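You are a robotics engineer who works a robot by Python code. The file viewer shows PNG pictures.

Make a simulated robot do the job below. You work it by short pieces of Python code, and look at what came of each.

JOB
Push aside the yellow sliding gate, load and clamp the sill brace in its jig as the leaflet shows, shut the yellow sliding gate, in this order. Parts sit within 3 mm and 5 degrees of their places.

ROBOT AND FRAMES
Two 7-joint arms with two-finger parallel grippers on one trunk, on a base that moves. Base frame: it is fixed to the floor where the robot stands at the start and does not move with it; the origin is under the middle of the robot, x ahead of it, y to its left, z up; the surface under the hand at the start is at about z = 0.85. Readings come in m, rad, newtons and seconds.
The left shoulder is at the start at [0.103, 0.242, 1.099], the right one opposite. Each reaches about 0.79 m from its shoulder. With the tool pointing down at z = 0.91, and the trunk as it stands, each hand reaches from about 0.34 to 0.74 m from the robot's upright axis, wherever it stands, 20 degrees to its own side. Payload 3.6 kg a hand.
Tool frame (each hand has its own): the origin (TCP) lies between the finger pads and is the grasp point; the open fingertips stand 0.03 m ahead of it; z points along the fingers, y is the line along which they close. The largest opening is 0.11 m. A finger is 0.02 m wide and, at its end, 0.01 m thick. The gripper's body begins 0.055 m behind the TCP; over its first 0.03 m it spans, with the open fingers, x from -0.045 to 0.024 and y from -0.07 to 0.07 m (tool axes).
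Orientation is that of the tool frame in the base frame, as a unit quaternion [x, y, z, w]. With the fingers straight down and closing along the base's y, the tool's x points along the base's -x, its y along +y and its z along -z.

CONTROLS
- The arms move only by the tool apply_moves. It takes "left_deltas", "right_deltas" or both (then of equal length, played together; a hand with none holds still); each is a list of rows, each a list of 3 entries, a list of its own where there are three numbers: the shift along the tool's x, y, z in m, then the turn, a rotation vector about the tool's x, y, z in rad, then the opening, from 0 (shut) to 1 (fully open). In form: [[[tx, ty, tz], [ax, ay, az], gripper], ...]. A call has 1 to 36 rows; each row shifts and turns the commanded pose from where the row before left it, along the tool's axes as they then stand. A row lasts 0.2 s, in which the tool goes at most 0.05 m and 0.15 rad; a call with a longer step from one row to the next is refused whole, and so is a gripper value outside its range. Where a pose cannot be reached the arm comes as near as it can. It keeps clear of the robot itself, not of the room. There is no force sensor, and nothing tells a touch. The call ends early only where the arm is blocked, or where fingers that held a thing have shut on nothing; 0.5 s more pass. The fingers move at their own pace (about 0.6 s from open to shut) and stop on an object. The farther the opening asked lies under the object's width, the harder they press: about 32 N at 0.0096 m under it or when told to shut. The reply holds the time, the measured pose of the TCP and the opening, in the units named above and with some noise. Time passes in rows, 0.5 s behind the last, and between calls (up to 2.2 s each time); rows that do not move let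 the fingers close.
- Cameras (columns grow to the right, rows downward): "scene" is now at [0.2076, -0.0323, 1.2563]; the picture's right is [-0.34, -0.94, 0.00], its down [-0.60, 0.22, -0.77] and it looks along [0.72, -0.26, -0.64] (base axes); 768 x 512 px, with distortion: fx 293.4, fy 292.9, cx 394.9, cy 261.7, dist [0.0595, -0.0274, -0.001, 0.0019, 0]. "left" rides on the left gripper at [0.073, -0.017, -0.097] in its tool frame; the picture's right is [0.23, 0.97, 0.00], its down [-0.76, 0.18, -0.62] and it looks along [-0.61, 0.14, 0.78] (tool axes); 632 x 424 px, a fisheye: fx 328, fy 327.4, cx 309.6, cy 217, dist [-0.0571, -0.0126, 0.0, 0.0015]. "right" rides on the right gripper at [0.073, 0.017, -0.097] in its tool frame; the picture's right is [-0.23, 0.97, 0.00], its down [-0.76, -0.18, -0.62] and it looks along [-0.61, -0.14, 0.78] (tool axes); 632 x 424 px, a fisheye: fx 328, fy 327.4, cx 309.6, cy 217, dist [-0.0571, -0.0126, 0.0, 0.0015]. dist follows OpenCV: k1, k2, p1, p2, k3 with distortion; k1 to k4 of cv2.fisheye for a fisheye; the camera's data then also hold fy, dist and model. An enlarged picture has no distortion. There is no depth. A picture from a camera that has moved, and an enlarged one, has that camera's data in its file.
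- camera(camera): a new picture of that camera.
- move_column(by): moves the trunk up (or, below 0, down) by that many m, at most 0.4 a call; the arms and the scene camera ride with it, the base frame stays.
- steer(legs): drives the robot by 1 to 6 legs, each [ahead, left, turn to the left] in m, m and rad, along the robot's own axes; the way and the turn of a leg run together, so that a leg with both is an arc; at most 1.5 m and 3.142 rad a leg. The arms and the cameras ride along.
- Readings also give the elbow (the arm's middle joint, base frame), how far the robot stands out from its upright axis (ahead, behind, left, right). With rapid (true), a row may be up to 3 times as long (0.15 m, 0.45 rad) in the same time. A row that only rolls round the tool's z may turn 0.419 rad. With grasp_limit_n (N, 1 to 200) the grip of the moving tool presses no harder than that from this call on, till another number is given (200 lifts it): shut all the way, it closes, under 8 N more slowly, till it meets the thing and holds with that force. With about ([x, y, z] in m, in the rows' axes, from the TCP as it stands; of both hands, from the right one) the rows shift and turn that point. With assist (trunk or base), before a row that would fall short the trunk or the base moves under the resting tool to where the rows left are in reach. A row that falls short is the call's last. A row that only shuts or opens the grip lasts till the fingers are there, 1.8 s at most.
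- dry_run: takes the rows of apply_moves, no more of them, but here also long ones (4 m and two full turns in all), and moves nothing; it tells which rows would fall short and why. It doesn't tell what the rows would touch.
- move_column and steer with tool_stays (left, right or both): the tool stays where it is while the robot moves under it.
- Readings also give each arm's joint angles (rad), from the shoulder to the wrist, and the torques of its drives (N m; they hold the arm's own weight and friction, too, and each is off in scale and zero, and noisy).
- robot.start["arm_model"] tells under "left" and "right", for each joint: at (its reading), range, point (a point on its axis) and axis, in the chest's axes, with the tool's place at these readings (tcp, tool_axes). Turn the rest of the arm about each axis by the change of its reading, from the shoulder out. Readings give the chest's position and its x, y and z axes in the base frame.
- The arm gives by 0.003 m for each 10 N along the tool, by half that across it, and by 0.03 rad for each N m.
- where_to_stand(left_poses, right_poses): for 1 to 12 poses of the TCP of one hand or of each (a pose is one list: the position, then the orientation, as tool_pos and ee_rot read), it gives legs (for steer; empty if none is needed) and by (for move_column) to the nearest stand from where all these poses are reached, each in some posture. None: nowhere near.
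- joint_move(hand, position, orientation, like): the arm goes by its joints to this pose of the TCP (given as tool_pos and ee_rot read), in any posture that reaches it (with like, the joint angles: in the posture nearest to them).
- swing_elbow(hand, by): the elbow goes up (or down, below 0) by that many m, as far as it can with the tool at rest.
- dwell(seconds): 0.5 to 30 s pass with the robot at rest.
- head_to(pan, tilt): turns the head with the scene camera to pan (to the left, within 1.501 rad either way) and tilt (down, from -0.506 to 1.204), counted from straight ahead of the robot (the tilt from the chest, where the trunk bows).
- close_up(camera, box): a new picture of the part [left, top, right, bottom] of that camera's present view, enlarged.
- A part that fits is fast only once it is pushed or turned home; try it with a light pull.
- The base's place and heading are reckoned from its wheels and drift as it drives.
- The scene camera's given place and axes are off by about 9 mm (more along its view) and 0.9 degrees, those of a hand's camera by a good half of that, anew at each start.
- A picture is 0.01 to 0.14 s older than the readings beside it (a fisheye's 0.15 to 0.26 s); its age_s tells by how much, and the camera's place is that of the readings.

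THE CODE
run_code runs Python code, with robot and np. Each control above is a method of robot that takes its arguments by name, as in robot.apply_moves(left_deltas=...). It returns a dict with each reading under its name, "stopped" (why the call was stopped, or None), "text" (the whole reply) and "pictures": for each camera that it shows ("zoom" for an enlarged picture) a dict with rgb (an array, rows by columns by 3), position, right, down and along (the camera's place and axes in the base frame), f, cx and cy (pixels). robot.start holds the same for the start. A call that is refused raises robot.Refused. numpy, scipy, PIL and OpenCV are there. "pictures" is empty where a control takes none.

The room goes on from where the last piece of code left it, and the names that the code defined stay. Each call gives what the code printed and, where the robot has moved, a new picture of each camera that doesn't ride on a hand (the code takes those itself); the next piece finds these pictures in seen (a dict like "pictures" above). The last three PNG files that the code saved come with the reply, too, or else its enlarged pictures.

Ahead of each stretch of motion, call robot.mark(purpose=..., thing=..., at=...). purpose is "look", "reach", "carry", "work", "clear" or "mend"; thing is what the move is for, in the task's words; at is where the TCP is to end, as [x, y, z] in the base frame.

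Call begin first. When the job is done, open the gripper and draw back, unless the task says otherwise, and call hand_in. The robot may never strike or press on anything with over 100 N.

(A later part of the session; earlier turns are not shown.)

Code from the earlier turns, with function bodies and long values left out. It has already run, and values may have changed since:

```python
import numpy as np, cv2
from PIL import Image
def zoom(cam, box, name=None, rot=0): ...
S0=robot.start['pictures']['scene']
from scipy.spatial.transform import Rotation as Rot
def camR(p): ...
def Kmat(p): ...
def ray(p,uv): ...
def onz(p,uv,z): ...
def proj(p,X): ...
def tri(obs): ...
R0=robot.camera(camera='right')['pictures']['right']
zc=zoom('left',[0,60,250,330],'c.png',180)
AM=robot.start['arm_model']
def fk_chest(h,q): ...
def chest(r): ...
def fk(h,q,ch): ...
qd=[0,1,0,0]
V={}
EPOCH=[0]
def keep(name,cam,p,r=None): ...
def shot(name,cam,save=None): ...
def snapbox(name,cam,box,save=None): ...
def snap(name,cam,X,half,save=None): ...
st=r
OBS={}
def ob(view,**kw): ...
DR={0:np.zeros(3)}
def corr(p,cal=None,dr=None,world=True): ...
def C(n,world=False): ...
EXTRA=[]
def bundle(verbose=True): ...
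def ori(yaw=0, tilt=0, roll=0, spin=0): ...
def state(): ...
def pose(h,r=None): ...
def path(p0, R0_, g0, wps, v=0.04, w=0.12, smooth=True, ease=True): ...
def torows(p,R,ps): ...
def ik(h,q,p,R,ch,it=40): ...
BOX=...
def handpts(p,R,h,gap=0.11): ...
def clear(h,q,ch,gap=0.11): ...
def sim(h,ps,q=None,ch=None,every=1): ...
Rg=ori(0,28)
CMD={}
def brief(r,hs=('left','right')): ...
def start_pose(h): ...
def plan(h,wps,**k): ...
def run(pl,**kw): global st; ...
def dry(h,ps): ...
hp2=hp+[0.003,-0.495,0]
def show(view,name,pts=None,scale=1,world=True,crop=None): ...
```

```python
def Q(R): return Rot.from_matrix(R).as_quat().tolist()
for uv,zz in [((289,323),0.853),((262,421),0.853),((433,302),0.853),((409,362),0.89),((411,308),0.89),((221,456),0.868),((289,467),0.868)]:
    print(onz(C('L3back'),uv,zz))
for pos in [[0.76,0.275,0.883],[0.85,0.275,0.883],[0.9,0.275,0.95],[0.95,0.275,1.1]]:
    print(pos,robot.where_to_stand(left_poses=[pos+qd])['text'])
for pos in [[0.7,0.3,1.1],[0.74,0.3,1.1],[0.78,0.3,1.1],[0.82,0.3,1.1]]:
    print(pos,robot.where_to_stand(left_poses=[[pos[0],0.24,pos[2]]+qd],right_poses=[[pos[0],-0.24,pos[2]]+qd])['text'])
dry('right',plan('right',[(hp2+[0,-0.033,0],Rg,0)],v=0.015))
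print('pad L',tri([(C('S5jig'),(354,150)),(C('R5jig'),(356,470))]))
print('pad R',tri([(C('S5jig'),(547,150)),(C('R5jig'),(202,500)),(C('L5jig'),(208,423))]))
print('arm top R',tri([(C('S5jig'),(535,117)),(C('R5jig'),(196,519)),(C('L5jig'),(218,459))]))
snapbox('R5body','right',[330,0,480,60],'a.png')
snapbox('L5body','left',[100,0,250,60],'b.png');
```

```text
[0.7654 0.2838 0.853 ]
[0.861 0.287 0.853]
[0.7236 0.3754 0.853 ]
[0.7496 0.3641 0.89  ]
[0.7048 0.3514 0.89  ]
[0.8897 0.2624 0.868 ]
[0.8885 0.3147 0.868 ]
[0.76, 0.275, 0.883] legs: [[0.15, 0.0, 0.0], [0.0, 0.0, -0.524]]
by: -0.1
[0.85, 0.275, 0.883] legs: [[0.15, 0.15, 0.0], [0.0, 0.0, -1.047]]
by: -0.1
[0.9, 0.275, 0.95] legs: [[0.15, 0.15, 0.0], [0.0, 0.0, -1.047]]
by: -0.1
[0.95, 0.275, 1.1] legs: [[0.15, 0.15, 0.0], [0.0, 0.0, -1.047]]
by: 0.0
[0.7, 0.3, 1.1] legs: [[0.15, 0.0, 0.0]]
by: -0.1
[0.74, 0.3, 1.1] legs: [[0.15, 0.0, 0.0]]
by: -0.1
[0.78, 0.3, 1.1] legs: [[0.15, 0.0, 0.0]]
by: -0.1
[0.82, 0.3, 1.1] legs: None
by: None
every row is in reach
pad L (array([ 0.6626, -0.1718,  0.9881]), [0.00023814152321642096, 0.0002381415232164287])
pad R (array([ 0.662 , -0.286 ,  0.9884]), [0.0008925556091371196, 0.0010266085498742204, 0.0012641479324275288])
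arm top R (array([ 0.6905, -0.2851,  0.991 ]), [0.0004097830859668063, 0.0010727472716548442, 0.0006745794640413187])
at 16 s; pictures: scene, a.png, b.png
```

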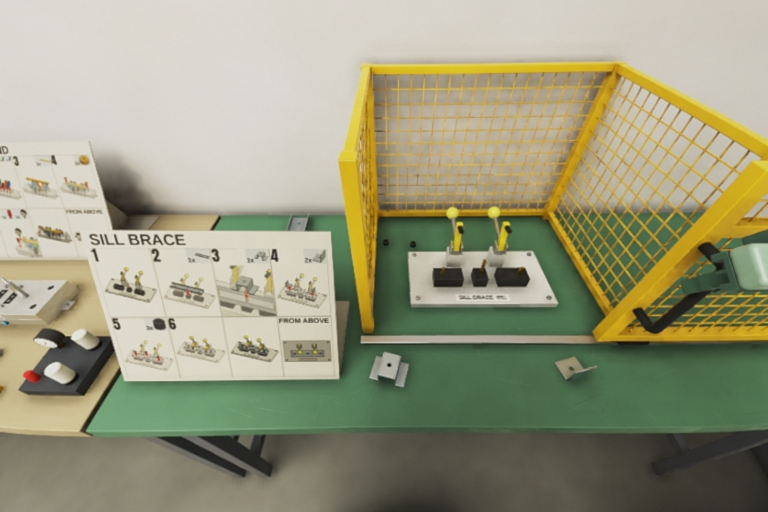

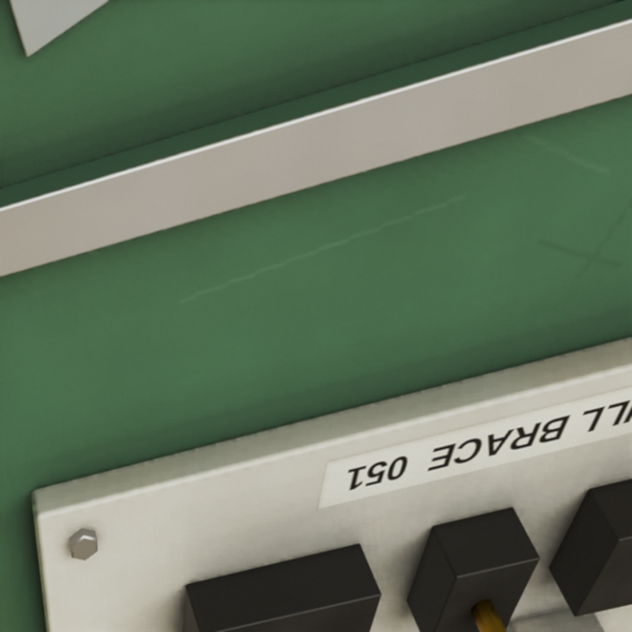

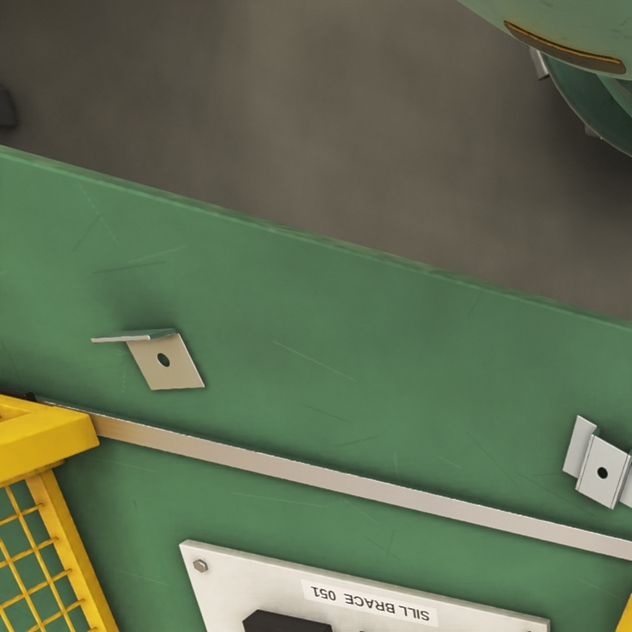

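```python
def Rz(a): return Rot.from_rotvec([0,0,a]).as_matrix()
def chest_at(bx,by,th,r=None,dz=0):
    r=r or st; c,Cx=chest(r); b=r['robot x, y, heading']; Z=Rz(np.radians(th)-b[2])
    return Z@(c-[b[0],b[1],0])+[bx,by,dz], Z@Cx
BOX['gate']=[[0.437,-1.05,0.86],[0.467,-0.465,1.272]]; BOX['handle']=[[0.383,-0.492,0.98],[0.44,-0.468,1.165]]
BOX['wall']=[[0.93,-2,0],[1.0,2,2.5]]; BOX['leafTop']=[[0.47,0.10,1.03],[0.55,0.53,1.118]]
def armpose(h,q,ch): return fk(h,q,ch)[:2]
ch=chest_at(0.15,0.08,-22)
q=st['left_joint angles']; p,R=armpose('left',q,ch); print(p,fk('left',q,ch)[2][1])
ps=path(p,R,0.11,[([0.7,0.284,1.25],ori(0),0.08),([0.765,0.284,1.05],ori(0),0.08),([0.765,0.284,0.883],ori(0),0.08)])
q1=sim('left',ps,q,ch,every=2)
print('up and turn')
for yaw in (90,-90):
    ps=path(ps[-1][0],ori(0),0.05,[([0.72,0.284,1.2],ori(0),0.05),([0.65,0.284,1.33],ori(yaw),0.05)]) if yaw==90 else path([0.765,0.284,0.883],ori(0),0.05,[([0.72,0.284,1.2],ori(0),0.05),([0.65,0.284,1.33],ori(yaw),0.05)])
    q2=sim('left',ps,q1,ch,every=4)
    ch2=chest_at(0.1,-0.42,-22); p,R=armpose('left',q2,ch2)
    q3=sim('left',path(p,R,0.05,[([0.616,-0.229,0.92],ori(yaw),0.05)]),q2,ch2,every=4)
```

```text
[0.4409 0.1253 1.5264] [0.2811 0.2909 1.2984]
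0 [0.453 0.133 1.513] [ 2.87  0.58 -1.74  1.62 -1.6   2.55 -2.98] 0.0 el [0.42 0.39 1.56] (0.201, 'leafTop', 'upper')
2 [0.503 0.163 1.46 ] [ 2.78  0.74 -1.79  1.77 -1.64  2.45 -2.9 ] 0.0 el [0.45 0.43 1.52] (0.164, 'wallL', 'hand')
4 [0.553 0.194 1.407] [ 2.69  0.88 -1.87  1.86 -1.73  2.36 -2.88] 0.0 el [0.47 0.46 1.49] (0.128, 'wallL', 'hand')
6 [0.602 0.224 1.354] [ 2.61  0.99 -1.97  1.87 -1.82  2.28 -2.89] 0.0 el [0.48 0.48 1.45] (0.117, 'wallL', 'hand')
8 [0.652 0.255 1.301] [ 2.5   1.07 -2.05  1.81 -1.9   2.18 -2.91] 0.0 el [0.49 0.49 1.42] (0.138, 'wallL', 'hand')
10 [0.698 0.28  1.244] [ 2.37  1.1  -2.1   1.71 -1.93  2.05 -2.92] 0.0 el [0.5  0.49 1.4 ] (0.149, 'wallL', 'hand')
12 [0.725 0.284 1.172] [ 2.18  1.1  -2.1   1.66 -1.92  1.84 -2.86] 0.0 el [0.52 0.48 1.37] (0.151, 'wallL', 'hand')
14 [0.75  0.284 1.097] [ 1.97  1.06 -2.09  1.56 -1.88  1.62 -2.81] 0.0 el [0.53 0.47 1.34] (0.114, 'leafTop', 'hand')
16 [0.765 0.284 1.021] [ 1.77  0.99 -2.07  1.43 -1.84  1.42 -2.78] 0.0 el [0.55 0.45 1.31] (0.109, 'leafTop', 'hand')
18 [0.765 0.284 0.942] [ 1.57  0.92 -2.05  1.31 -1.8   1.24 -2.74] 0.0 el [0.56 0.43 1.27] (0.08, 'leafMid', 'hand')
20 [0.765 0.284 0.883] [ 1.42  0.84 -2.03  1.16 -1.75  1.11 -2.76] 0.0 el [0.56 0.41 1.24] (0.049, 'leafTop', 'fore')
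up and turn
0 [0.762 0.284 0.902] [ 1.47  0.88 -2.04  1.23 -1.78  1.15 -2.73] 0.0 el [0.56 0.42 1.25] (0.06, 'leafTop', 'fore')
4 [0.741 0.284 1.054] [ 1.88  1.07 -2.09  1.59 -1.89  1.51 -2.74] 0.0 el [0.54 0.47 1.33] (0.088, 'leafTop', 'hand')
8 [0.719 0.284 1.195] [ 2.23  1.1  -2.1   1.67 -1.92  1.9  -2.84] 0.0 el [0.51 0.49 1.38] (0.15, 'wallL', 'hand')
12 [0.699 0.284 1.24 ] [ 2.33  1.12 -2.07  1.71 -1.96  2.06 -2.45] 0.0 el [0.5  0.49 1.39] (0.145, 'wallL', 'hand')
16 [0.678 0.284 1.278] [ 2.41  1.12 -2.03  1.74 -1.99  2.21 -2.03] 0.0 el [0.49 0.5  1.4 ] (0.144, 'wallL', 'hand')
20 [0.658 0.284 1.316] [ 2.49  1.11 -1.99  1.75 -2.03  2.36 -1.63] 0.0 el [0.49 0.5  1.41] (0.17, 'wallL', 'hand')
22 [0.65  0.284 1.33 ] [ 2.52  1.11 -1.98  1.75 -2.05  2.42 -1.49] 0.0 el [0.48 0.5  1.42] (0.184, 'wallL', 'hand')
0 [ 0.601 -0.217  1.311] [ 2.47  1.13 -1.96  1.79 -2.05  2.37 -1.44] 0.0 el [0.44 0.   1.41] (0.083, 'wallL', 'upper')
4 [ 0.607 -0.221  1.162] [ 2.11  1.26 -1.95  1.98 -2.03  1.93 -1.12] 0.0 el [0.44 0.02 1.34] (0.019, 'wallL', 'upper')
8 [ 0.612 -0.226  1.013] [ 1.75  1.2  -2.03  1.92 -2.07  1.46 -0.89] 0.0 el [0.46 0.   1.3 ] (-0.016, 'wallL', 'upper')
11 [ 0.616 -0.229  0.92 ] [ 1.52  1.08 -2.05  1.75 -2.08  1.19 -0.79] 0.0 el [ 0.48 -0.02  1.27] (-0.002, 'wallL', 'upper')
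0 [0.762 0.284 0.902] [ 1.47  0.88 -2.04  1.23 -1.78  1.15 -2.73] 0.0 el [0.56 0.42 1.25] (0.06, 'leafTop', 'fore')
4 [0.741 0.284 1.054] [ 1.88  1.07 -2.09  1.59 -1.89  1.51 -2.74] 0.0 el [0.54 0.47 1.33] (0.088, 'leafTop', 'hand')
8 [0.719 0.284 1.195] [ 2.24  1.1  -2.1   1.67 -1.92  1.9  -2.92] 0.0 el [0.51 0.49 1.38] (0.149, 'wallL', 'hand')
12 [0.699 0.284 1.24 ] [ 2.93  0.8  -2.95  1.91 -1.39  1.3  -2.92] 0.086 el [0.44 0.46 1.5 ] (0.145, 'wallL', 'hand')
16 [0.678 0.284 1.278] [ 3.31  0.82 -3.15  2.02 -1.48  1.16 -2.92] 0.242 el [0.37 0.5  1.51] (0.201, 'leafTop', 'upper')
20 [0.658 0.284 1.316] [ 3.33  0.57 -3.19  2.36 -1.73  0.71 -2.92] 0.249 el [0.34 0.45 1.56] (0.137, 'wallL', 'hand')
22 [0.65  0.284 1.33 ] [ 3.33  0.17 -3.25  2.64 -1.65  0.29 -2.92] 0.227 el [0.29 0.35 1.61] (0.072, 'leafTop', 'hand')
0 [ 0.525 -0.255  1.217] [ 3.26  0.24 -3.25  2.62 -1.81  0.34 -2.83] 0.0 el [ 0.27 -0.14  1.6 ] (0.158, 'gate', 'hand')
4 [ 0.568 -0.243  1.077] [ 2.66  0.46 -3.24  2.35 -2.12  0.38 -2.76] 0.0 el [ 0.44 -0.14  1.52] (0.166, 'wallL', 'hand')
8 [ 0.611 -0.231  0.937] [ 2.1   0.35 -3.23  1.92 -1.74  0.08 -2.98] 0.024 el [ 0.53 -0.21  1.4 ] (0.158, 'wallL', 'hand')
9 [ 0.616 -0.229  0.92 ] [ 2.04  0.47 -3.11  1.87 -1.7   0.24 -3.18] 0.031 el [ 0.53 -0.18  1.38] (0.16, 'wallL', 'hand')
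at 16 s; pictures: none, as the robot has not moved
```

```python
hp3=hp2+[0,-0.033,0]
robot.mark(purpose="work", thing="yellow sliding gate", at=hp3.tolist())
r=run({'right':plan('right',[(hp3,Rg,0)],v=0.015)})
park=hp3+[-0.065,0,0.075]
robot.mark(purpose="clear", thing="yellow sliding gate", at=park.tolist())
ps=[(hp3,Rg,0.06)]+path(hp3,Rg,0.06,[(park,Rg,0.06)],v=0.035)
dry('right',ps)
r=run({'right':ps})
def goto(x,y,th,**k):
    global st
    b=st['robot x, y, heading']; d=(Rz(-b[2])@[x-b[0],y-b[1],0])[:2]; t=np.radians(th)-b[2]
    if abs(t)>1e-3:
        Vm=np.array([[np.sin(t)/t,-(1-np.cos(t))/t],[(1-np.cos(t))/t,np.sin(t)/t]]); d=np.linalg.solve(Vm,d)
    r=robot.steer(legs=[[float(d[0]),float(d[1]),float(t)]],**k); st=r; CMD.clear(); EPOCH[0]+=1
    DR[EPOCH[0]]=DR[EPOCH[0]-1].copy()
    brief(r); print([l for l in r['text'].split('\n') if l.split(':')[0] not in robot.start]); return r
def head(pan,tilt):
    global st
    st=robot.head_to(pan=pan,tilt=tilt)
snapbox('R6jig','right',[335,35,565,210]); shot('R6','right','a.png'); shot('S6','scene');
```

```text
t 17.6 stopped None base [-0.0031, -0.0028, -0.009] chest [0.0228, 0.0018, 1.303]
right [0.3988, -0.4815, 1.1238] [-0.001, 0.97, 0.001, 0.243] gap 0.0161 
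  q [0.838, 1.756, -0.906, 2.068, -2.014, 1.108, -3.011] 
  tq [10.4, 15.58, 9.15, -1.87, -0.79, -0.92, 0.07] elbow [0.0295, -0.5553, 1.3418]
  err mm [ 1.8 -1.5 -1.2] deg [ 0.08 -0.13  0.14]
["right joints allow a turn about the tool's z of: [5.934, 0.0]"]
right hand would fall short: row 4, 5 (row 4: joint 7 at its end (1 is at the shoulder); short by 0.017 m and 0.0 rad; another posture of the arm reaches the last pose; with assist the robot looks for a place from which the rows are in reach)
t 20.0 stopped None base [-0.0031, -0.0028, -0.009] chest [0.0228, 0.0016, 1.3029]
right [0.3533, -0.4793, 1.177] [0.0, 0.97, -0.002, 0.243] gap 0.0603 
  q [0.442, 2.196, -0.661, 2.194, -1.534, 0.723, -3.009] 
  tq [6.38, 15.24, 5.89, -2.72, -0.02, -0.27, -0.04] elbow [0.0019, -0.5048, 1.4651]
  err mm [ 21.3   0.7 -23. ] deg [-0.22 -0.13 -0.06]
['right hand out of reach, approached as far as the arm can: row 4 (row 4: joint 7 at its end (1 is at the shoulder); short by 0.017 m and 0.0 rad)', "right joints allow a turn about the tool's z of: [6.283, 0.0]"]
at 20 s; pictures: scene, a.png
```

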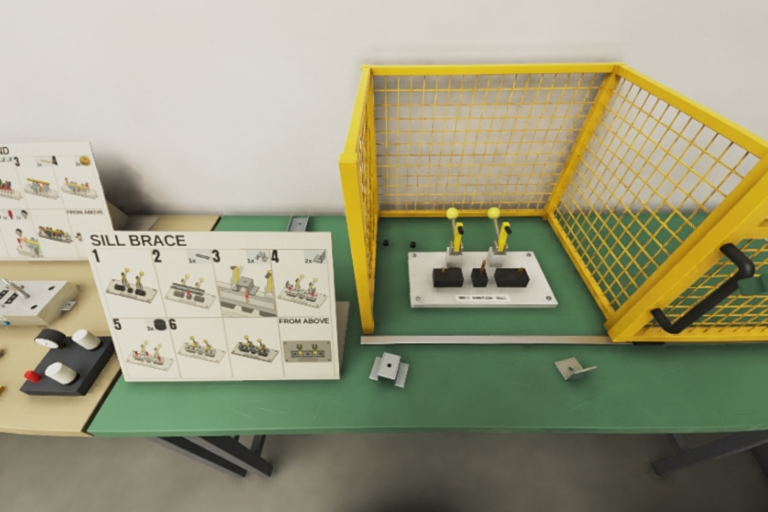

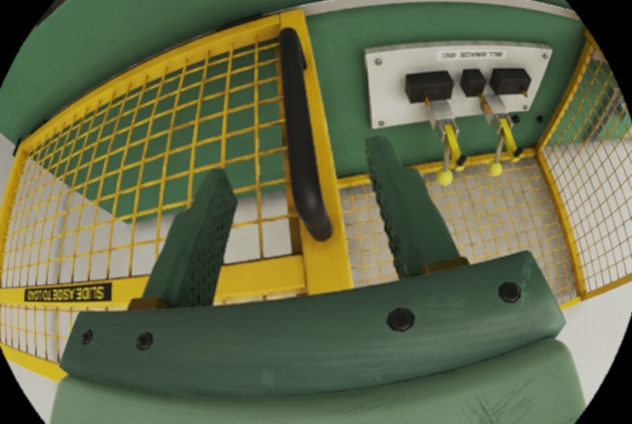

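```python
_run=run
def run(pl,force=False,**kw):
    n=max(len(v) for v in pl.values())
    t=robot.dry_run(**{h+'_deltas':torows(*start_pose(h),ps+[ps[-1]]*(n-len(ps))) for h,ps in pl.items()})['text']
    if 'every row is in reach' not in t and not force: raise RuntimeError(t)
    return _run(pl,**kw)
CMD.clear()
Image.fromarray(S0['rgb'][330:512,560:768]).resize((832,728),Image.BICUBIC).save('a.png')
Image.fromarray(R0['rgb'][0:140,0:200]).resize((800,560),Image.BICUBIC).save('b.png')
Image.fromarray(V['L0ang']['rgb']).save('c.png')
for zz in (0,0.4,0.85): print(onz(C('S0'),(750,490),zz), onz(C('R0'),(70,10),zz))
```

```text
[ 0.0237 -1.2774  0.    ] [-0.1497 -1.1506  0.    ]
[ 0.0809 -0.8824  0.4   ] [-0.0049 -0.8291  0.4   ]
[ 0.1453 -0.4381  0.85  ] [ 0.158  -0.4674  0.85  ]
at 20 s; pictures: a.png, b.png, c.png
```

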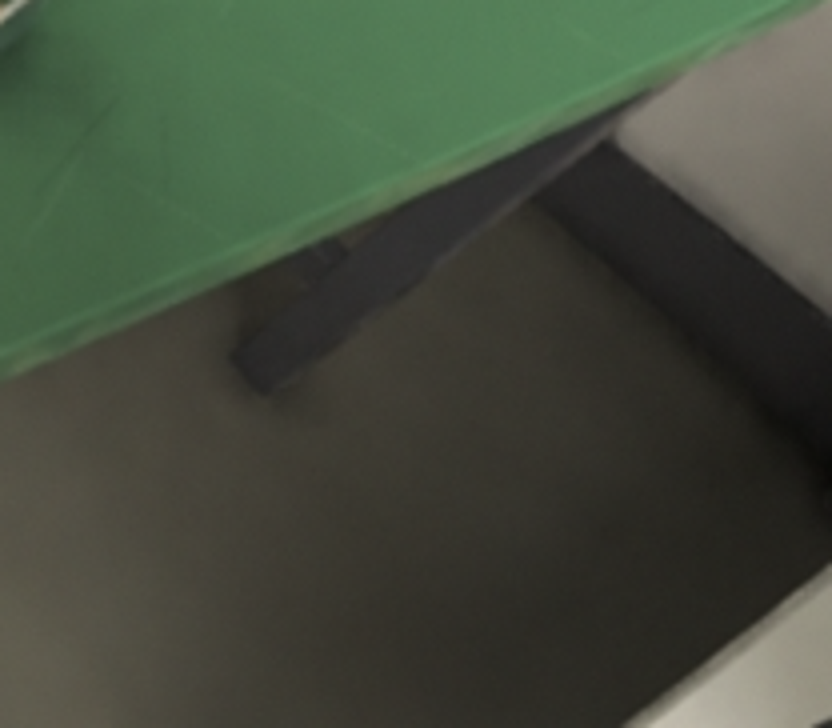

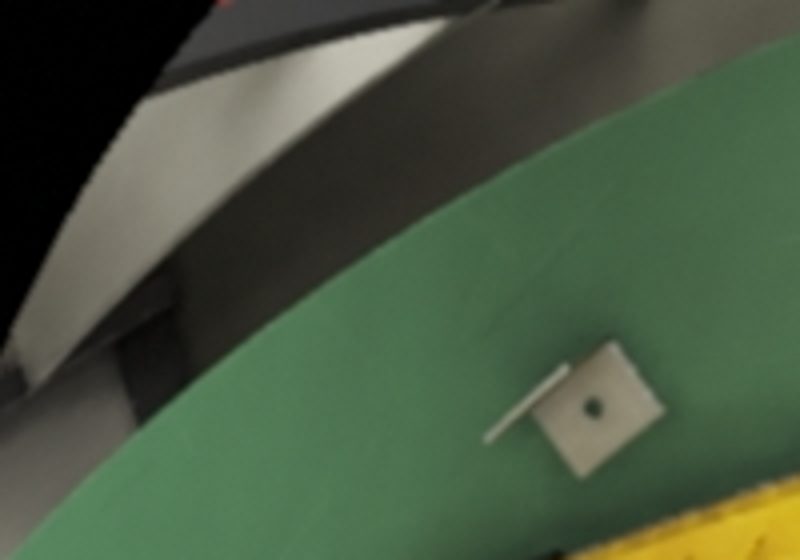

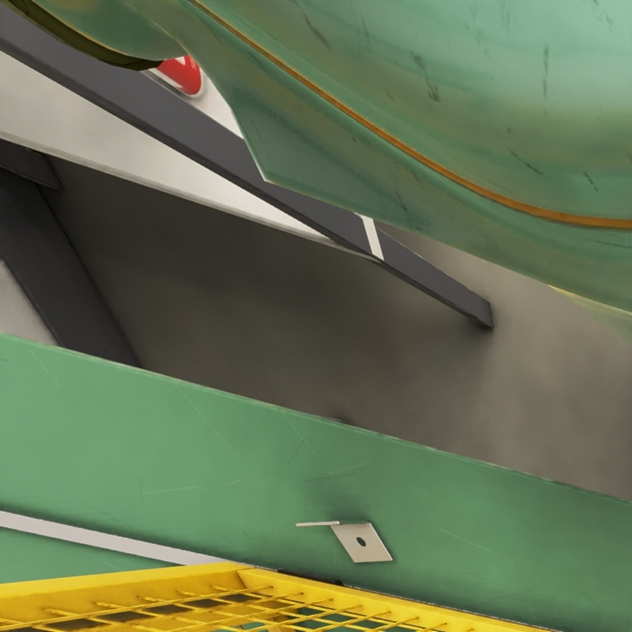

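```python
robot.mark(purpose="look", thing="room beside the bench", at=st['right_tool_pos'])
head(-1.35,0.65)
shot('S7','scene');
```

```text
at 22 s; pictures: scene
```

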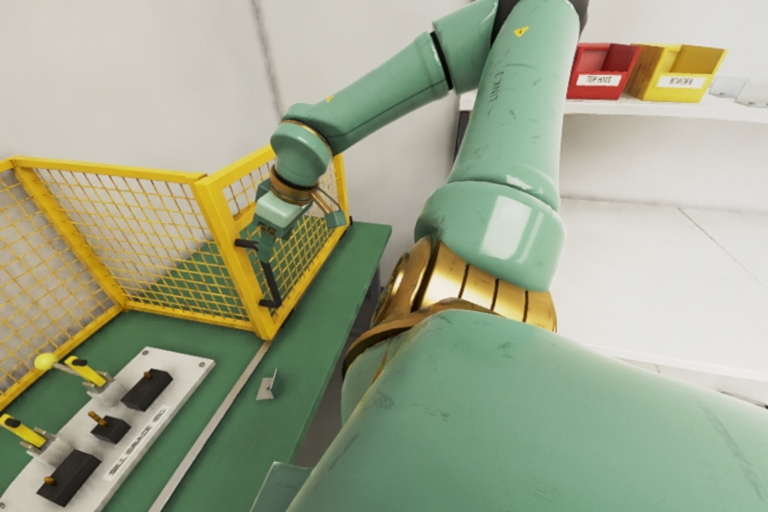

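```python
print('foot',onz(C('L0ang'),(491,328),0.0), onz(C('L0ang'),(491,303),0.0))
f=onz(C('L0ang'),(491,328),0.0)
o,d=ray(C('L0ang'),(372,258)); print('shelf',o+d*(f[1]-o[1])/d[1])
for uv in [(459,110),(452,170),(600,112),(765,118),(600,345),(765,372)]:
    o,d=ray(C('S7'),uv); print(uv,o+d*(f[1]-o[1])/d[1])
print('bench leg',onz(C('S0'),(626,428),0), onz(C('S3'),(658,472),0), onz(C('S3'),(270,473),0))
snapbox('S7a','scene',[560,20,768,160],'a.png')
snapbox('S7b','scene',[0,300,300,512],'b.png')
snapbox('S7c','scene',[240,160,420,300],'c.png');
```

```text
foot [ 0.0805 -0.6513  0.    ] [ 0.0403 -0.6409  0.    ]
shelf [ 0.0777 -0.6513  0.3159]
(459, 110) [ 0.0668 -0.6513  1.3602]
(452, 170) [ 0.065  -0.6513  1.2596]
(600, 112) [-0.1426 -0.6513  1.364 ]
(765, 118) [-0.3549 -0.6513  1.3673]
(600, 345) [-0.3445 -0.6513  0.8491]
(765, 372) [-0.6873 -0.6513  0.8491]
bench leg [ 0.333  -1.0507  0.    ] [ 0.3405 -1.0641  0.    ] [ 0.3412  0.4814 -0.    ]
at 22 s; pictures: a.png, b.png, c.png
```

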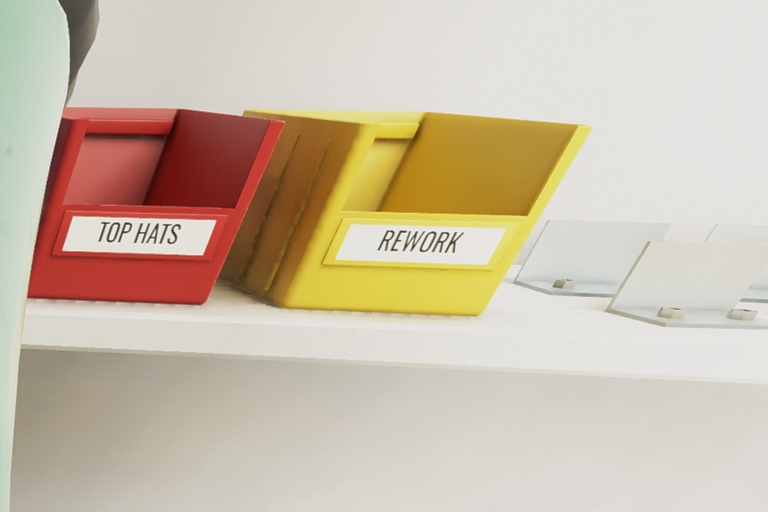

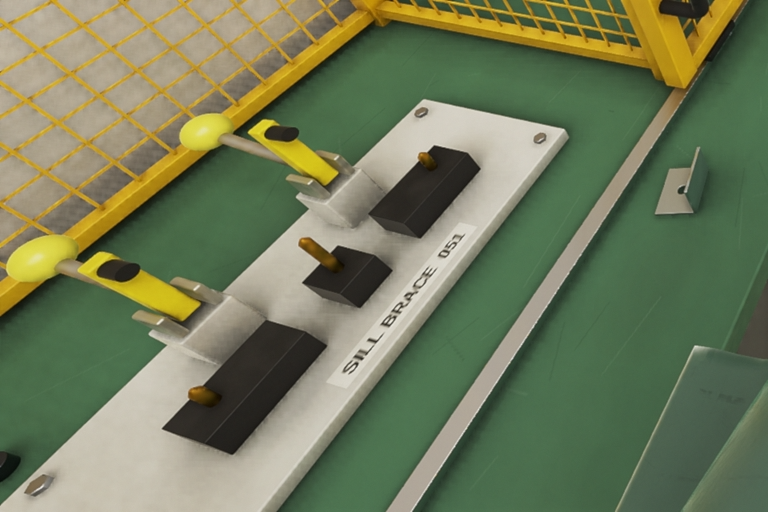

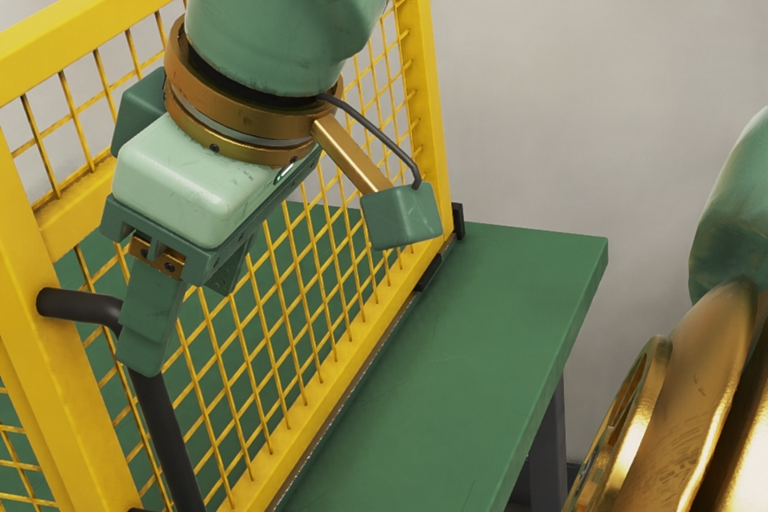

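```python
keep('L0body','left',zc)
for uv in [(127,352),(241,392),(118,380),(150,345),(190,350),(225,375),(243,412)]:
    print(uv,[onz(C('L0body'),(631-uv[0],631-uv[1]),zz).round(3) for zz in (0.1,0.2)])
print(tri([(C('L0body'),(631-127,631-352)),(C('R0handle'),(88,284))]), tri([(C('L0body'),(631-241,631-392)),(C('L5body'),(541,65))]))
for pos in [[0.765,0.284,0.883],[0.73,0.36,0.9],[0.85,0.284,0.883],[0.85,0.4,0.883],[0.85,0.5,0.883],[0.9,0.3,0.95],[0.9,0.4,0.95],[0.9,0.5,0.95],[0.9,0.6,0.95],[0.85,0.7,0.95]]:
    print(pos,robot.where_to_stand(right_poses=[pos+Q(ori(-90))])['text'].replace('\n',' '))
```

```text
(127, 352) [array([0.138, 0.221, 0.1  ]), array([0.145, 0.215, 0.2  ])]
(241, 392) [array([ 0.124, -0.256,  0.1  ]), array([ 0.133, -0.226,  0.2  ])]
(118, 380) [array([0.048, 0.233, 0.1  ]), array([0.062, 0.226, 0.2  ])]
(150, 345) [array([0.182, 0.129, 0.1  ]), array([0.186, 0.13 , 0.2  ])]
(190, 350) [array([ 0.205, -0.044,  0.1  ]), array([ 0.207, -0.03 ,  0.2  ])]
(225, 375) [array([ 0.159, -0.193,  0.1  ]), array([ 0.165, -0.168,  0.2  ])]
(243, 412) [array([ 0.072, -0.262,  0.1  ]), array([ 0.084, -0.232,  0.2  ])]
(array([0.1461, 0.2158, 0.1898]), [0.0016728679211587708, 0.0016728679211587742]) (array([ 0.1443, -0.1896,  0.3247]), [0.0010682920426769314, 0.0010682920426769496])
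[0.765, 0.284, 0.883] legs: [[0.15, 0.075, 0.0], [0.0, 0.0, 1.047]] by: -0.1
[0.73, 0.36, 0.9] legs: [[0.15, 0.15, 0.0], [0.0, 0.0, 1.047]] by: -0.1
[0.85, 0.284, 0.883] legs: [[0.15, 0.225, 0.0], [0.0, 0.0, 1.047]] by: -0.1
[0.85, 0.4, 0.883] legs: [[0.15, 0.225, 0.0], [0.0, 0.0, 1.571]] by: -0.1
[0.85, 0.5, 0.883] legs: [[0.15, 0.225, 0.0], [0.0, 0.0, 1.571]] by: -0.1
[0.9, 0.3, 0.95] legs: [[0.15, 0.225, 0.0], [0.0, 0.0, 1.047]] by: -0.1
[0.9, 0.4, 0.95] legs: [[0.15, 0.225, 0.0], [0.0, 0.0, 1.571]] by: -0.1
[0.9, 0.5, 0.95] legs: [[0.15, 0.225, 0.0], [0.0, 0.0, 1.571]] by: -0.1
[0.9, 0.6, 0.95] legs: None by: None
[0.85, 0.7, 0.95] legs: [[0.15, 0.825, 0.0], [0.0, 0.0, 1.047]] by: -0.1
at 22 s; pictures: scene
```

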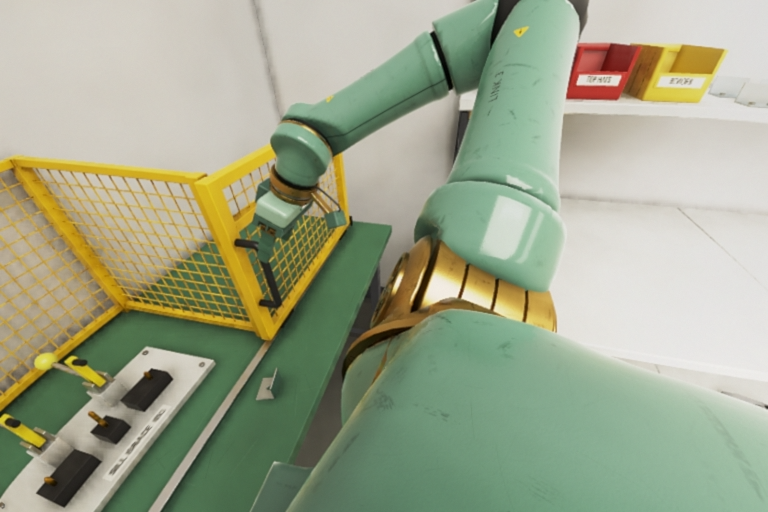

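```python
BOX['rack']=[[-1.0,-1.2,0],[0.085,-0.64,1.9]]
def chest_guess(bx,by,th,z=1.40):
    Z=Rz(np.radians(th)); return np.array([bx,by,z])+Z@[0.005,0.003,0],Z
q=st['right_joint angles']; ch0=chest_guess(-0.003,-0.003,0); p,R=armpose('right',q,ch0); print(p)
ps=path(p,R,0.06,[([0.29,-0.50,1.37],ori(-70),0.08)])
q1=sim('right',ps,q,ch0,every=3)
for t in np.linspace(0,1,8): print(clear('right',q1,chest_guess(0.15*t,0.22*t,70*t)),end=' ')
print()
chP=chest_guess(0.15,0.22,70); p,R=armpose('right',q1,chP)
q2=sim('right',path(p,R,0.08,[([0.765,0.284,1.1],ori(0),0.08),([0.765,0.284,0.883],ori(0),0.08)]),q1,chP,every=2)
print('lift')
q3=sim('right',path([0.765,0.284,0.883],ori(0),0.05,[([0.76,0.284,1.15],ori(0),0.05),([0.73,0.284,1.37],ori(-50),0.05)]),q2,chP,every=4)
chJ=chest_guess(0.07,0.0,25); p,R=armpose('right',q3,chJ); print('jig')
q4=sim('right',path(p,R,0.05,[([0.616,-0.229,1.2],ori(-90),0.05),([0.616,-0.229,0.92],ori(-90),0.05)]),q3,chJ,every=3)
```

```text
[ 0.3391 -0.4785  1.2964]
0 [ 0.337 -0.479  1.299] [ 0.43  2.21 -0.64  2.19 -1.53  0.75 -2.96] 0.0 el [-0.03 -0.5   1.57] (0.078, 'rack', 'upper')
3 [ 0.325 -0.485  1.318] [ 0.35  2.28 -0.53  2.15 -1.45  0.93 -2.76] 0.0 el [-0.02 -0.49  1.59] (0.083, 'gate', 'hand')
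6 [ 0.313 -0.49   1.336] [ 0.27  2.35 -0.45  2.07 -1.34  1.11 -2.63] 0.0 el [-0.01 -0.47  1.61] (0.092, 'gate', 'hand')
9 [ 0.3   -0.496  1.355] [ 0.2   2.41 -0.41  1.96 -1.23  1.3  -2.53] 0.0 el [ 0.   -0.46  1.63] (0.105, 'gate', 'hand')
12 [ 0.29 -0.5   1.37] [ 0.14  2.46 -0.41  1.86 -1.15  1.45 -2.46] 0.0 el [ 0.02 -0.45  1.64] (0.118, 'gate', 'hand')
(0.105, 'gate', 'hand') (0.106, 'gate', 'hand') (0.131, 'gate', 'hand') (0.18, 'wallL', 'hand') (0.078, 'wallL', 'hand') (0.074, 'wallL', 'hand') (0.094, 'wallL', 'hand') (0.124, 'wallL', 'upper') 
0 [0.721 0.323 1.351] [ 0.13  2.43 -0.43  1.89 -1.16  1.4  -2.43] 0.0 el [0.58 0.08 1.63] (0.124, 'wallL', 'upper')
2 [0.734 0.311 1.277] [ 0.09  2.32 -0.53  1.94 -1.24  1.2  -2.31] 0.0 el [0.61 0.09 1.6 ] (0.124, 'wallL', 'upper')
4 [0.747 0.3   1.203] [-0.01  2.19 -0.6   1.93 -1.33  1.02 -2.22] 0.0 el [0.64 0.09 1.57] (0.123, 'wallL', 'upper')
6 [0.76  0.289 1.129] [-0.15  2.04 -0.61  1.86 -1.44  0.89 -2.14] 0.0 el [0.67 0.1  1.52] (0.117, 'wallL', 'upper')
8 [0.765 0.284 1.054] [-0.37  1.84 -0.46  1.75 -1.61  0.84 -2.06] 0.0 el [0.69 0.1  1.46] (0.099, 'wallL', 'fore')
10 [0.765 0.284 0.978] [-0.34  1.37 -0.22  1.58 -2.13  1.19 -2.18] 0.0 el [0.67 0.06 1.33] (-0.01, 'wallL', 'fore')
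12 [0.765 0.284 0.902] [-0.13  1.12 -0.37  1.34 -2.29  1.2  -2.31] 0.0 el [0.65 0.07 1.25] (-0.048, 'wallL', 'upper')
13 [0.765 0.284 0.883] [-0.09  1.06 -0.39  1.27 -2.31  1.18 -2.34] 0.0 el [0.64 0.08 1.24] (-0.041, 'wallL', 'upper')
lift
0 [0.765 0.284 0.903] [-0.13  1.12 -0.37  1.35 -2.29  1.2  -2.3 ] 0.0 el [0.65 0.07 1.25] (-0.048, 'wallL', 'upper')
4 [0.762 0.284 1.062] [-0.35  1.88 -0.48  1.77 -1.57  0.82 -2.05] 0.0 el [0.68 0.11 1.47] (0.107, 'wallL', 'fore')
8 [0.753 0.284 1.204] [ 0.    2.23 -0.67  1.93 -1.25  0.97 -2.07] 0.0 el [0.63 0.09 1.58] (0.118, 'wall', 'hand')
12 [0.736 0.284 1.325] [ 0.14  2.5  -0.63  1.92 -1.05  1.23 -1.84] 0.0 el [0.57 0.08 1.64] (0.114, 'wall', 'hand')
14 [0.73  0.284 1.37 ] [ 0.21  2.52 -0.57  1.88 -1.09  1.41 -1.72] 0.0 el [0.56 0.07 1.64] (0.117, 'wall', 'hand')
jig
0 [ 0.533 -0.353  1.356] [ 0.17  2.5  -0.54  1.89 -1.09  1.36 -1.66] 0.0 el [ 0.26 -0.39  1.64] (0.121, 'gate', 'hand')
3 [ 0.579 -0.285  1.27 ] [-0.19  2.38 -0.29  1.89 -1.12  1.11 -1.37] 0.0 el [ 0.35 -0.38  1.61] (0.153, 'gate', 'hand')
6 [ 0.615 -0.231  1.177] [-0.65  2.37 -0.02  1.78 -1.14  0.9  -1.18] 0.0 el [ 0.43 -0.34  1.56] (0.159, 'wallL', 'hand')
9 [ 0.616 -0.229  1.059] [-1.05  2.36  0.1   1.65 -1.16  0.64 -1.04] 0.0 el [ 0.47 -0.31  1.49] (0.157, 'wallL', 'hand')
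12 [ 0.616 -0.229  0.94 ] [-1.05  2.29  0.    1.74 -1.59  0.38 -0.54] 0.113 el [ 0.47 -0.34  1.48] (0.138, 'gate', 'fore')
13 [ 0.616 -0.229  0.92 ] [-1.05  2.29 -0.02  1.68 -1.63  0.36 -0.47] 0.151 el [ 0.47 -0.34  1.48] (0.133, 'gate', 'fore')
at 22 s; pictures: none, as the robot has not moved
```

```python
print(st['stands out'])
rng=np.random.default_rng(0)
def postures(h,p,R,ch,n=40):
    lim=np.array(AM[h]['range']); out=[]
    for i in range(n):
        q0=np.array([rng.uniform(-0.5,2.5),rng.uniform(0.3,2.2),rng.uniform(-2.5,0.5),rng.uniform(0.8,2),rng.uniform(-2.5,2.5),rng.uniform(-2,2),rng.uniform(-2.5,2.5)])
        q,e=ik(h,q0,np.array(p),R,ch,60)
        if e<1e-3 and np.all(q>lim[:,0]) and np.all(q<lim[:,1]): out.append(q)
    return out
for stand in [(0.06,0.42,60,None),(0.10,0.32,65,None),(0.10,0.32,50,None),(0.10,0.32,65,1.38),(0.15,0.22,70,1.40)]:
    ch=chest_at(*stand[:3]) if stand[3] is None else chest_guess(*stand)
    qs=[q for q in postures('right',[0.765,0.284,0.883],ori(0),ch,70) if q[5]>0]
    print(stand,'shoulder',fk('right',qs[0],ch)[2][1] if qs else None)
    qs.sort(key=lambda q:q[2])
    for q in qs[::max(1,len(qs)//7)]: print('   ',q.round(2),fk('right',q,ch)[2][3].round(3),clear('right',q,ch,0.08))
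```

```text
[0.376, 0.271, 0.446, 0.575]
(0.06, 0.42, 60, None) shoulder [0.2889 0.3428 1.3018]
    [ 1.53  1.54 -2.39  1.18 -1.33  0.86 -2.88] [0.573 0.213 1.278] (0.066, 'leafLow', 'hand')
    [ 0.27  1.55 -1.09  1.18 -1.4   0.89 -2.87] [0.57  0.207 1.272] (0.066, 'leafLow', 'hand')
    [ 0.27  1.55 -1.09  1.18 -1.4   0.89 -2.87] [0.57  0.207 1.272] (0.066, 'leafLow', 'hand')
    [ 0.15  1.55 -0.96  1.18 -1.41  0.9  -2.87] [0.569 0.207 1.272] (0.066, 'leafLow', 'hand')
    [-0.2   1.54 -0.59  1.18 -1.44  0.91 -2.87] [0.568 0.204 1.269] (0.066, 'leafLow', 'hand')
    [0.58 0.43 1.41 1.18 1.99 2.06 2.04] [0.494 0.386 1.069] (-0.06, 'leafTop', 'upper')
    [0.99 0.45 1.83 1.18 1.61 1.69 1.93] [0.533 0.446 1.135] (-0.043, 'leafTop', 'upper')
    [1.61 0.8  2.49 1.18 0.91 0.88 2.17] [0.595 0.403 1.275] (0.066, 'leafLow', 'hand')
(0.1, 0.32, 65, None) shoulder [0.3347 0.2631 1.3018]
    [ 1.76  1.61 -2.51  1.45 -1.69  0.89 -2.44] [0.622 0.139 1.279] (0.017, 'wallL', 'upper')
    [ 1.51  1.6  -2.28  1.45 -1.66  0.87 -2.44] [0.623 0.142 1.282] (0.02, 'wallL', 'upper')
    [ 1.29  1.6  -2.07  1.45 -1.65  0.86 -2.44] [0.624 0.144 1.283] (0.021, 'wallL', 'upper')
    [ 0.96  1.6  -1.75  1.45 -1.63  0.85 -2.44] [0.625 0.145 1.285] (0.023, 'wallL', 'upper')
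    [ 0.63  1.6  -1.43  1.45 -1.62  0.84 -2.44] [0.625 0.147 1.286] (0.025, 'wallL', 'upper')
    [ 0.26  1.6  -1.07  1.45 -1.6   0.82 -2.44] [0.626 0.149 1.288] (0.028, 'wallL', 'upper')
    [-1.12  2.13 -0.4   1.45  0.1   0.38  2.94] [0.645 0.291 1.336] (0.066, 'leafLow', 'hand')
    [-0.75  1.74 -0.25  1.45 -1.31  0.64 -2.47] [0.637 0.182 1.312] (0.066, 'wallL', 'upper')
(0.1, 0.32, 50, None) shoulder [0.312  0.2043 1.3018]
    [ 1.67  1.12 -2.51  1.3  -1.43  0.83 -2.47] [0.62  0.149 1.284] (0.027, 'wallL', 'upper')
    [ 1.62  1.14 -2.42  1.3  -1.5   0.87 -2.46] [0.618 0.142 1.278] (0.019, 'wallL', 'upper')
    [ 1.55  1.17 -2.29  1.3  -1.58  0.92 -2.46] [0.616 0.134 1.27 ] (0.011, 'wallL', 'upper')
    [ 1.49  1.19 -2.21  1.3  -1.64  0.96 -2.46] [0.614 0.129 1.265] (0.006, 'wallL', 'upper')
    [ 1.25  1.23 -1.84  1.3  -1.81  1.08 -2.49] [0.607 0.114 1.245] (-0.009, 'wallL', 'upper')
    [ 0.48  1.14 -0.71  1.3  -2.32  1.47 -2.67] [0.576 0.091 1.176] (-0.032, 'wallL', 'upper')
    [ 0.41  1.1  -0.57  1.3  -2.41  1.53 -2.71] [0.569 0.091 1.164] (-0.032, 'wallL', 'upper')
    [0.65 0.12 0.99 1.3  1.98 2.14 2.29] [0.477 0.306 1.055] (-0.06, 'leafTop', 'upper')
(0.1, 0.32, 65, 1.38) shoulder [0.3266 0.2412 1.3802]
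    [ 1.24  1.24 -2.47  1.14 -1.01  0.55 -2.64] [0.633 0.213 1.321] (0.066, 'leafLow', 'hand')
    [ 1.09  1.29 -2.23  1.14 -1.19  0.61 -2.57] [0.63  0.198 1.314] (0.066, 'leafLow', 'hand')
    [ 1.08  1.29 -2.21  1.14 -1.2   0.62 -2.57] [0.63  0.197 1.314] (0.066, 'leafLow', 'hand')
    [ 0.96  1.31 -2.03  1.14 -1.31  0.66 -2.55] [0.627 0.189 1.309] (0.066, 'leafLow', 'hand')
    [ 0.52  1.33 -1.42  1.14 -1.57  0.79 -2.52] [0.618 0.166 1.293] (0.045, 'wallL', 'upper')
    [ 0.17  1.29 -0.92  1.14 -1.78  0.92 -2.54] [0.607 0.15  1.275] (0.027, 'wallL', 'upper')
    [-0.04  1.21 -0.55  1.14 -1.97  1.05 -2.58] [0.595 0.138 1.256] (0.015, 'wallL', 'upper')
    [-0.1   1.17 -0.42  1.14 -2.06  1.11 -2.61] [0.588 0.133 1.246] (0.01, 'wallL', 'upper')
    [0.52 0.25 1.42 1.14 2.1  1.78 2.36] [0.485 0.334 1.126] (-0.052, 'leafTop', 'upper')
    [1.2  0.48 2.4  1.14 1.37 1.   2.23] [0.576 0.391 1.264] (0.066, 'leafLow', 'hand')
(0.15, 0.22, 70, 1.4) shoulder [0.3826 0.1613 1.4002]
    [ 1.25  1.16 -2.48  1.27 -1.27  0.46 -2.14] [0.688 0.185 1.334] (0.066, 'leafLow', 'hand')
    [ 1.17  1.19 -2.35  1.27 -1.39  0.51 -2.11] [0.688 0.174 1.329] (0.065, 'wallL', 'upper')
    [ 1.14  1.2  -2.3   1.27 -1.42  0.53 -2.1 ] [0.687 0.17  1.328] (0.061, 'wallL', 'upper')
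    [ 1.08  1.22 -2.2   1.27 -1.49  0.56 -2.09] [0.687 0.164 1.324] (0.053, 'wallL', 'upper')
    [ 0.9   1.25 -1.94  1.27 -1.62  0.65 -2.09] [0.684 0.148 1.316] (0.036, 'wallL', 'upper')
    [ 0.57  1.26 -1.46  1.27 -1.81  0.78 -2.12] [0.677 0.126 1.299] (0.009, 'wallL', 'upper')
    [-0.03  1.12 -0.54  1.27 -2.21  1.1  -2.29] [0.648 0.088 1.25 ] (-0.035, 'wallL', 'upper')
    [0.63 0.05 1.55 1.27 2.   1.65 2.46] [0.488 0.318 1.15 ] (-0.037, 'leafTop', 'fore')
at 22 s; pictures: none, as the robot has not moved
```

```python
for stand in [(0.06,0.45,42),(0.07,0.41,48)]:
  chP=chest_at(*stand)
  for yaw in (0,-180):
    qs=[q for q in postures('right',[0.765,0.284,0.883],ori(yaw),chP,40) if q[5]>0 and q[2]<0]
    print(stand,yaw,'shoulder',fk('right',st['right_joint angles'],chP)[2][1])
    qs.sort(key=lambda q:q[2])
    for q in qs[::max(1,len(qs)//4)]: print('   ',q.round(2),fk('right',q,chP)[2][3].round(3),clear('right',q,chP,0.08))
    if qs:
        q=min(qs,key=lambda q:abs(q[2]+2.2))
        q3=sim('right',path([0.765,0.284,0.883],ori(yaw),0.05,[([0.75,0.284,1.15],ori(yaw),0.05),([0.66,0.29,1.35],ori(-90),0.05)]),q,chP,every=5)
        print([clear('right',q3,chest_at(0.03+(stand[0]-0.03)*t,stand[1]*t,10+(stand[2]-10)*t))[0] for t in np.linspace(0,1,12)])
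        chJ=chest_at(0.03,0.0,10); p,R=armpose('right',q3,chJ)
        q4=sim('right',path(p,R,0.05,[([0.616,-0.229,1.1],ori(-90),0.05),([0.616,-0.229,0.92],ori(-90),0.05)]),q3,chJ,every=6)
```

```text
(0.06, 0.45, 42) 0 shoulder [0.2538 0.3059 1.3018]
    [ 1.4   1.11 -2.17  0.95 -1.39  1.02 -2.97] [0.547 0.21  1.249] (0.049, 'leafTop', 'fore')
    [ 1.4   1.11 -2.16  0.95 -1.39  1.02 -2.97] [0.547 0.21  1.249] (0.049, 'leafTop', 'fore')
    [ 1.25  1.14 -1.9   0.95 -1.57  1.1  -2.96] [0.541 0.2   1.236] (0.039, 'leafTop', 'fore')
    [ 1.16  1.15 -1.72  0.95 -1.68  1.15 -2.97] [0.537 0.195 1.228] (0.032, 'leafTop', 'fore')
    [ 1.07  1.16 -1.56  0.95 -1.78  1.2  -2.97] [0.534 0.191 1.22 ] (0.025, 'leafTop', 'fore')
0 [0.764 0.284 0.903] [ 1.48  1.16 -2.19  1.02 -1.45  1.05 -2.94] 0.0 el [0.55 0.2  1.26] (0.06, 'leafTop', 'fore')
5 [0.753 0.284 1.1  ] [ 2.45  1.36 -2.62  1.38 -1.86  1.63 -2.97] 0.0 el [0.51 0.13 1.34] (0.039, 'wallL', 'upper')
10 [0.725 0.286 1.206] [ 2.9   1.3  -2.83  1.45 -1.95  1.96 -2.62] 0.007 el [0.5  0.12 1.38] (0.066, 'wallL', 'upper')
15 [0.691 0.288 1.282] [ 2.9   1.1  -2.83  1.34 -1.84  2.12 -2.16] 0.04 el [0.49 0.15 1.44] (0.12, 'wall', 'hand')
20 [0.66 0.29 1.35] [ 2.9   0.93 -2.83  1.17 -1.84  2.35 -1.85] 0.063 el [0.48 0.18 1.48] (0.141, 'wall', 'hand')
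[0.045, 0.067, 0.127, 0.194, 0.202, 0.14, 0.083, 0.048, 0.047, 0.096, 0.136, 0.141]
0 [ 0.513 -0.449  1.34 ] [ 2.87  0.96 -2.79  1.22 -1.83  2.3  -1.79] 0.0 el [ 0.25 -0.45  1.47] (0.037, 'wallR', 'hand')
6 [ 0.583 -0.3    1.177] [ 2.3   0.92 -2.38  1.49 -1.65  1.68 -1.37] 0.0 el [ 0.33 -0.42  1.41] (0.099, 'gate', 'fore')
12 [ 0.616 -0.229  0.978] [ 1.75  0.7  -2.25  1.28 -1.61  1.2  -1.24] 0.0 el [ 0.4  -0.36  1.31] (0.059, 'gate', 'upper')
14 [ 0.616 -0.229  0.92 ] [ 1.6   0.65 -2.23  1.16 -1.59  1.1  -1.25] 0.0 el [ 0.41 -0.34  1.27] (0.065, 'gate', 'upper')
(0.06, 0.45, 42) -180 shoulder [0.2538 0.3059 1.3018]
    [ 1.5   1.08 -2.37  0.95 -1.22  0.95  0.15] [0.552 0.22  1.258] (0.056, 'leafTop', 'fore')
    [ 1.41  1.11 -2.19  0.95 -1.37  1.01  0.17] [0.548 0.211 1.25 ] (0.05, 'leafTop', 'fore')
    [ 1.3   1.14 -1.97  0.95 -1.53  1.08  0.18] [0.543 0.202 1.24 ] (0.041, 'leafTop', 'fore')
    [ 1.05  1.16 -1.54  0.95 -1.79  1.21  0.17] [0.533 0.19  1.219] (0.024, 'leafTop', 'fore')
    [ 0.54  1.   -0.48  0.95 -2.49  1.59 -0.03] [0.504 0.189 1.153] (-0.028, 'leafTop', 'fore')
0 [0.764 0.284 0.903] [ 1.49  1.15 -2.22  1.02 -1.44  1.05  0.2 ] 0.0 el [0.55 0.2  1.26] (0.061, 'leafTop', 'fore')
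5 [0.753 0.284 1.1  ] [ 2.21  1.41 -2.29  1.38 -1.99  1.73  0.14] 0.0 el [0.51 0.13 1.32] (0.024, 'wallL', 'upper')
10 [0.725 0.286 1.206] [ 2.54  1.45 -2.28  1.49 -2.28  2.21 -0.48] 0.0 el [0.5  0.11 1.34] (0.023, 'wallL', 'upper')
15 [0.691 0.288 1.282] [ 2.82  1.42 -2.36  1.55 -2.48  2.59 -1.25] 0.0 el [0.49 0.11 1.36] (0.037, 'wallL', 'upper')
20 [0.66 0.29 1.35] [ 2.92  1.31 -2.35  1.52 -2.61  2.87 -1.98] 0.012 el [0.49 0.12 1.39] (0.074, 'wallL', 'upper')
[0.045, 0.073, 0.133, 0.155, 0.175, 0.134, 0.075, 0.045, 0.045, 0.061, 0.055, 0.074]
0 [ 0.473 -0.439  1.334] [ 2.79  1.32 -2.23  1.55 -2.56  2.8  -1.9 ] 0.0 el [ 0.23 -0.51  1.38] (0.038, 'wallR', 'hand')
6 [ 0.57  -0.297  1.176] [ 1.96  1.09 -1.82  1.59 -2.07  1.97 -1.37] 0.0 el [ 0.33 -0.45  1.35] (0.056, 'gate', 'fore')
12 [ 0.616 -0.229  0.978] [ 1.48  0.79 -1.77  1.28 -2.01  1.48 -1.31] 0.0 el [ 0.39 -0.38  1.26] (0.038, 'gate', 'upper')
14 [ 0.616 -0.229  0.92 ] [ 1.36  0.73 -1.76  1.16 -2.    1.36 -1.31] 0.0 el [ 0.39 -0.36  1.23] (0.052, 'gate', 'upper')
(0.07, 0.41, 48) 0 shoulder [0.2778 0.2869 1.3018]
    [ 1.59  1.2  -2.46  1.13 -1.3   0.88 -2.81] [0.576 0.195 1.274] (0.066, 'leafLow', 'hand')
    [ 1.48  1.24 -2.27  1.13 -1.43  0.94 -2.79] [0.572 0.185 1.265] (0.062, 'wallL', 'upper')
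    [ 0.86  1.29 -1.35  1.13 -1.85  1.18 -2.81] [0.554 0.159 1.226] (0.036, 'wallL', 'upper')
    [ 0.67  1.26 -1.07  1.13 -1.97  1.26 -2.84] [0.547 0.154 1.213] (0.027, 'leafTop', 'fore')
    [ 0.4   1.18 -0.61  1.13 -2.22  1.42 -2.92] [0.534 0.15  1.184] (0.001, 'leafTop', 'fore')
0 [0.764 0.284 0.903] [ 1.57  1.28 -2.29  1.19 -1.51  0.99 -2.77] 0.0 el [0.57 0.17 1.28] (0.05, 'wallL', 'upper')
5 [0.753 0.284 1.1  ] [ 2.19  1.58 -2.16  1.52 -2.17  1.87 -2.95] 0.0 el [0.53 0.1  1.3 ] (-0.014, 'wallL', 'upper')
10 [0.725 0.286 1.206] [ 0.64  1.65 -0.35  1.62 -2.3   2.25 -2.64] 0.0 el [0.52 0.09 1.33] (0.005, 'wallL', 'upper')
15 [0.691 0.288 1.282] [ 0.46  1.7   0.04  1.67 -2.49  2.63 -2.24] 0.0 el [0.52 0.09 1.35] (0.024, 'wallL', 'upper')
20 [0.66 0.29 1.35] [ 0.33  1.85  0.25  1.65 -2.47  2.81 -1.81] 0.0 el [0.5  0.09 1.4 ] (0.067, 'wallL', 'upper')
[0.048, 0.063, 0.12, 0.165, 0.172, 0.144, 0.085, 0.048, 0.048, 0.062, 0.053, 0.067]
0 [ 0.431 -0.447  1.338] [ 0.22  1.81  0.35  1.68 -2.46  2.77 -1.76] 0.0 el [ 0.19 -0.52  1.39] (0.036, 'gate', 'hand')
6 [ 0.544 -0.313  1.192] [-0.82  2.03  0.92  1.69 -1.87  1.84 -1.25] 0.0 el [ 0.3  -0.47  1.39] (0.083, 'gate', 'fore')
12 [ 0.616 -0.229  1.015] [-1.07  2.53  0.47  1.44 -1.23  0.97 -1.25] 0.019 el [ 0.39 -0.34  1.39] (0.113, 'gate', 'fore')
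15 [ 0.616 -0.229  0.92 ] [-1.07  2.53  0.3   1.59 -1.17  0.64 -1.1 ] 0.08 el [ 0.39 -0.35  1.39] (0.1, 'gate', 'fore')
(0.07, 0.41, 48) -180 shoulder [0.2778 0.2869 1.3018]
    [ 1.54  1.22 -2.37  1.13 -1.37  0.91  0.34] [0.574 0.19  1.269] (0.06, 'wall', 'hand')
    [ 0.86  1.29 -1.35  1.13 -1.85  1.18  0.33] [0.554 0.159 1.226] (0.036, 'wallL', 'upper')
    [ 0.37  1.16 -0.54  1.13 -2.27  1.45  0.21] [0.531 0.15  1.178] (-0.004, 'leafTop', 'fore')
    [ 0.34  1.15 -0.49  1.13 -2.31  1.48  0.19] [0.529 0.15  1.174] (-0.008, 'leafTop', 'fore')
0 [0.764 0.284 0.903] [ 1.49  1.3  -2.16  1.19 -1.57  1.03  0.38] 0.0 el [0.57 0.17 1.27] (0.046, 'wallL', 'upper')
5 [0.753 0.284 1.1  ] [ 2.03  1.58 -2.    1.52 -2.17  1.86  0.2 ] 0.0 el [0.53 0.1  1.3 ] (-0.014, 'wallL', 'upper')
10 [0.725 0.286 1.206] [ 2.19  1.6  -1.81  1.62 -2.49  2.42 -0.5 ] 0.0 el [0.53 0.1  1.31] (-0.013, 'wallL', 'upper')
15 [0.691 0.288 1.282] [ 0.41  1.64  0.14  1.67 -2.69  2.81 -1.32] 0.0 el [0.52 0.09 1.34] (0.012, 'wallL', 'upper')
20 [0.66 0.29 1.35] [ 0.34  1.87  0.22  1.65 -2.4   2.75 -1.76] 0.0 el [0.5  0.09 1.4 ] (0.07, 'wallL', 'upper')
[0.048, 0.063, 0.12, 0.17, 0.176, 0.143, 0.085, 0.048, 0.048, 0.066, 0.057, 0.07]
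0 [ 0.431 -0.447  1.338] [ 0.25  1.83  0.31  1.68 -2.39  2.71 -1.71] 0.0 el [ 0.18 -0.52  1.39] (0.036, 'gate', 'hand')
6 [ 0.544 -0.313  1.192] [-0.79  2.04  0.87  1.69 -1.84  1.81 -1.25] 0.0 el [ 0.3  -0.46  1.39] (0.087, 'gate', 'fore')
12 [ 0.616 -0.229  1.015] [-1.12  2.57  0.49  1.37 -1.2   1.01 -1.29] 0.005 el [ 0.4  -0.33  1.38] (0.114, 'gate', 'upper')
15 [ 0.616 -0.229  0.92 ] [-1.12  2.57  0.31  1.53 -1.12  0.65 -1.13] 0.065 el [ 0.4  -0.34  1.38] (0.105, 'gate', 'fore')
at 22 s; pictures: none, as the robot has not moved
```

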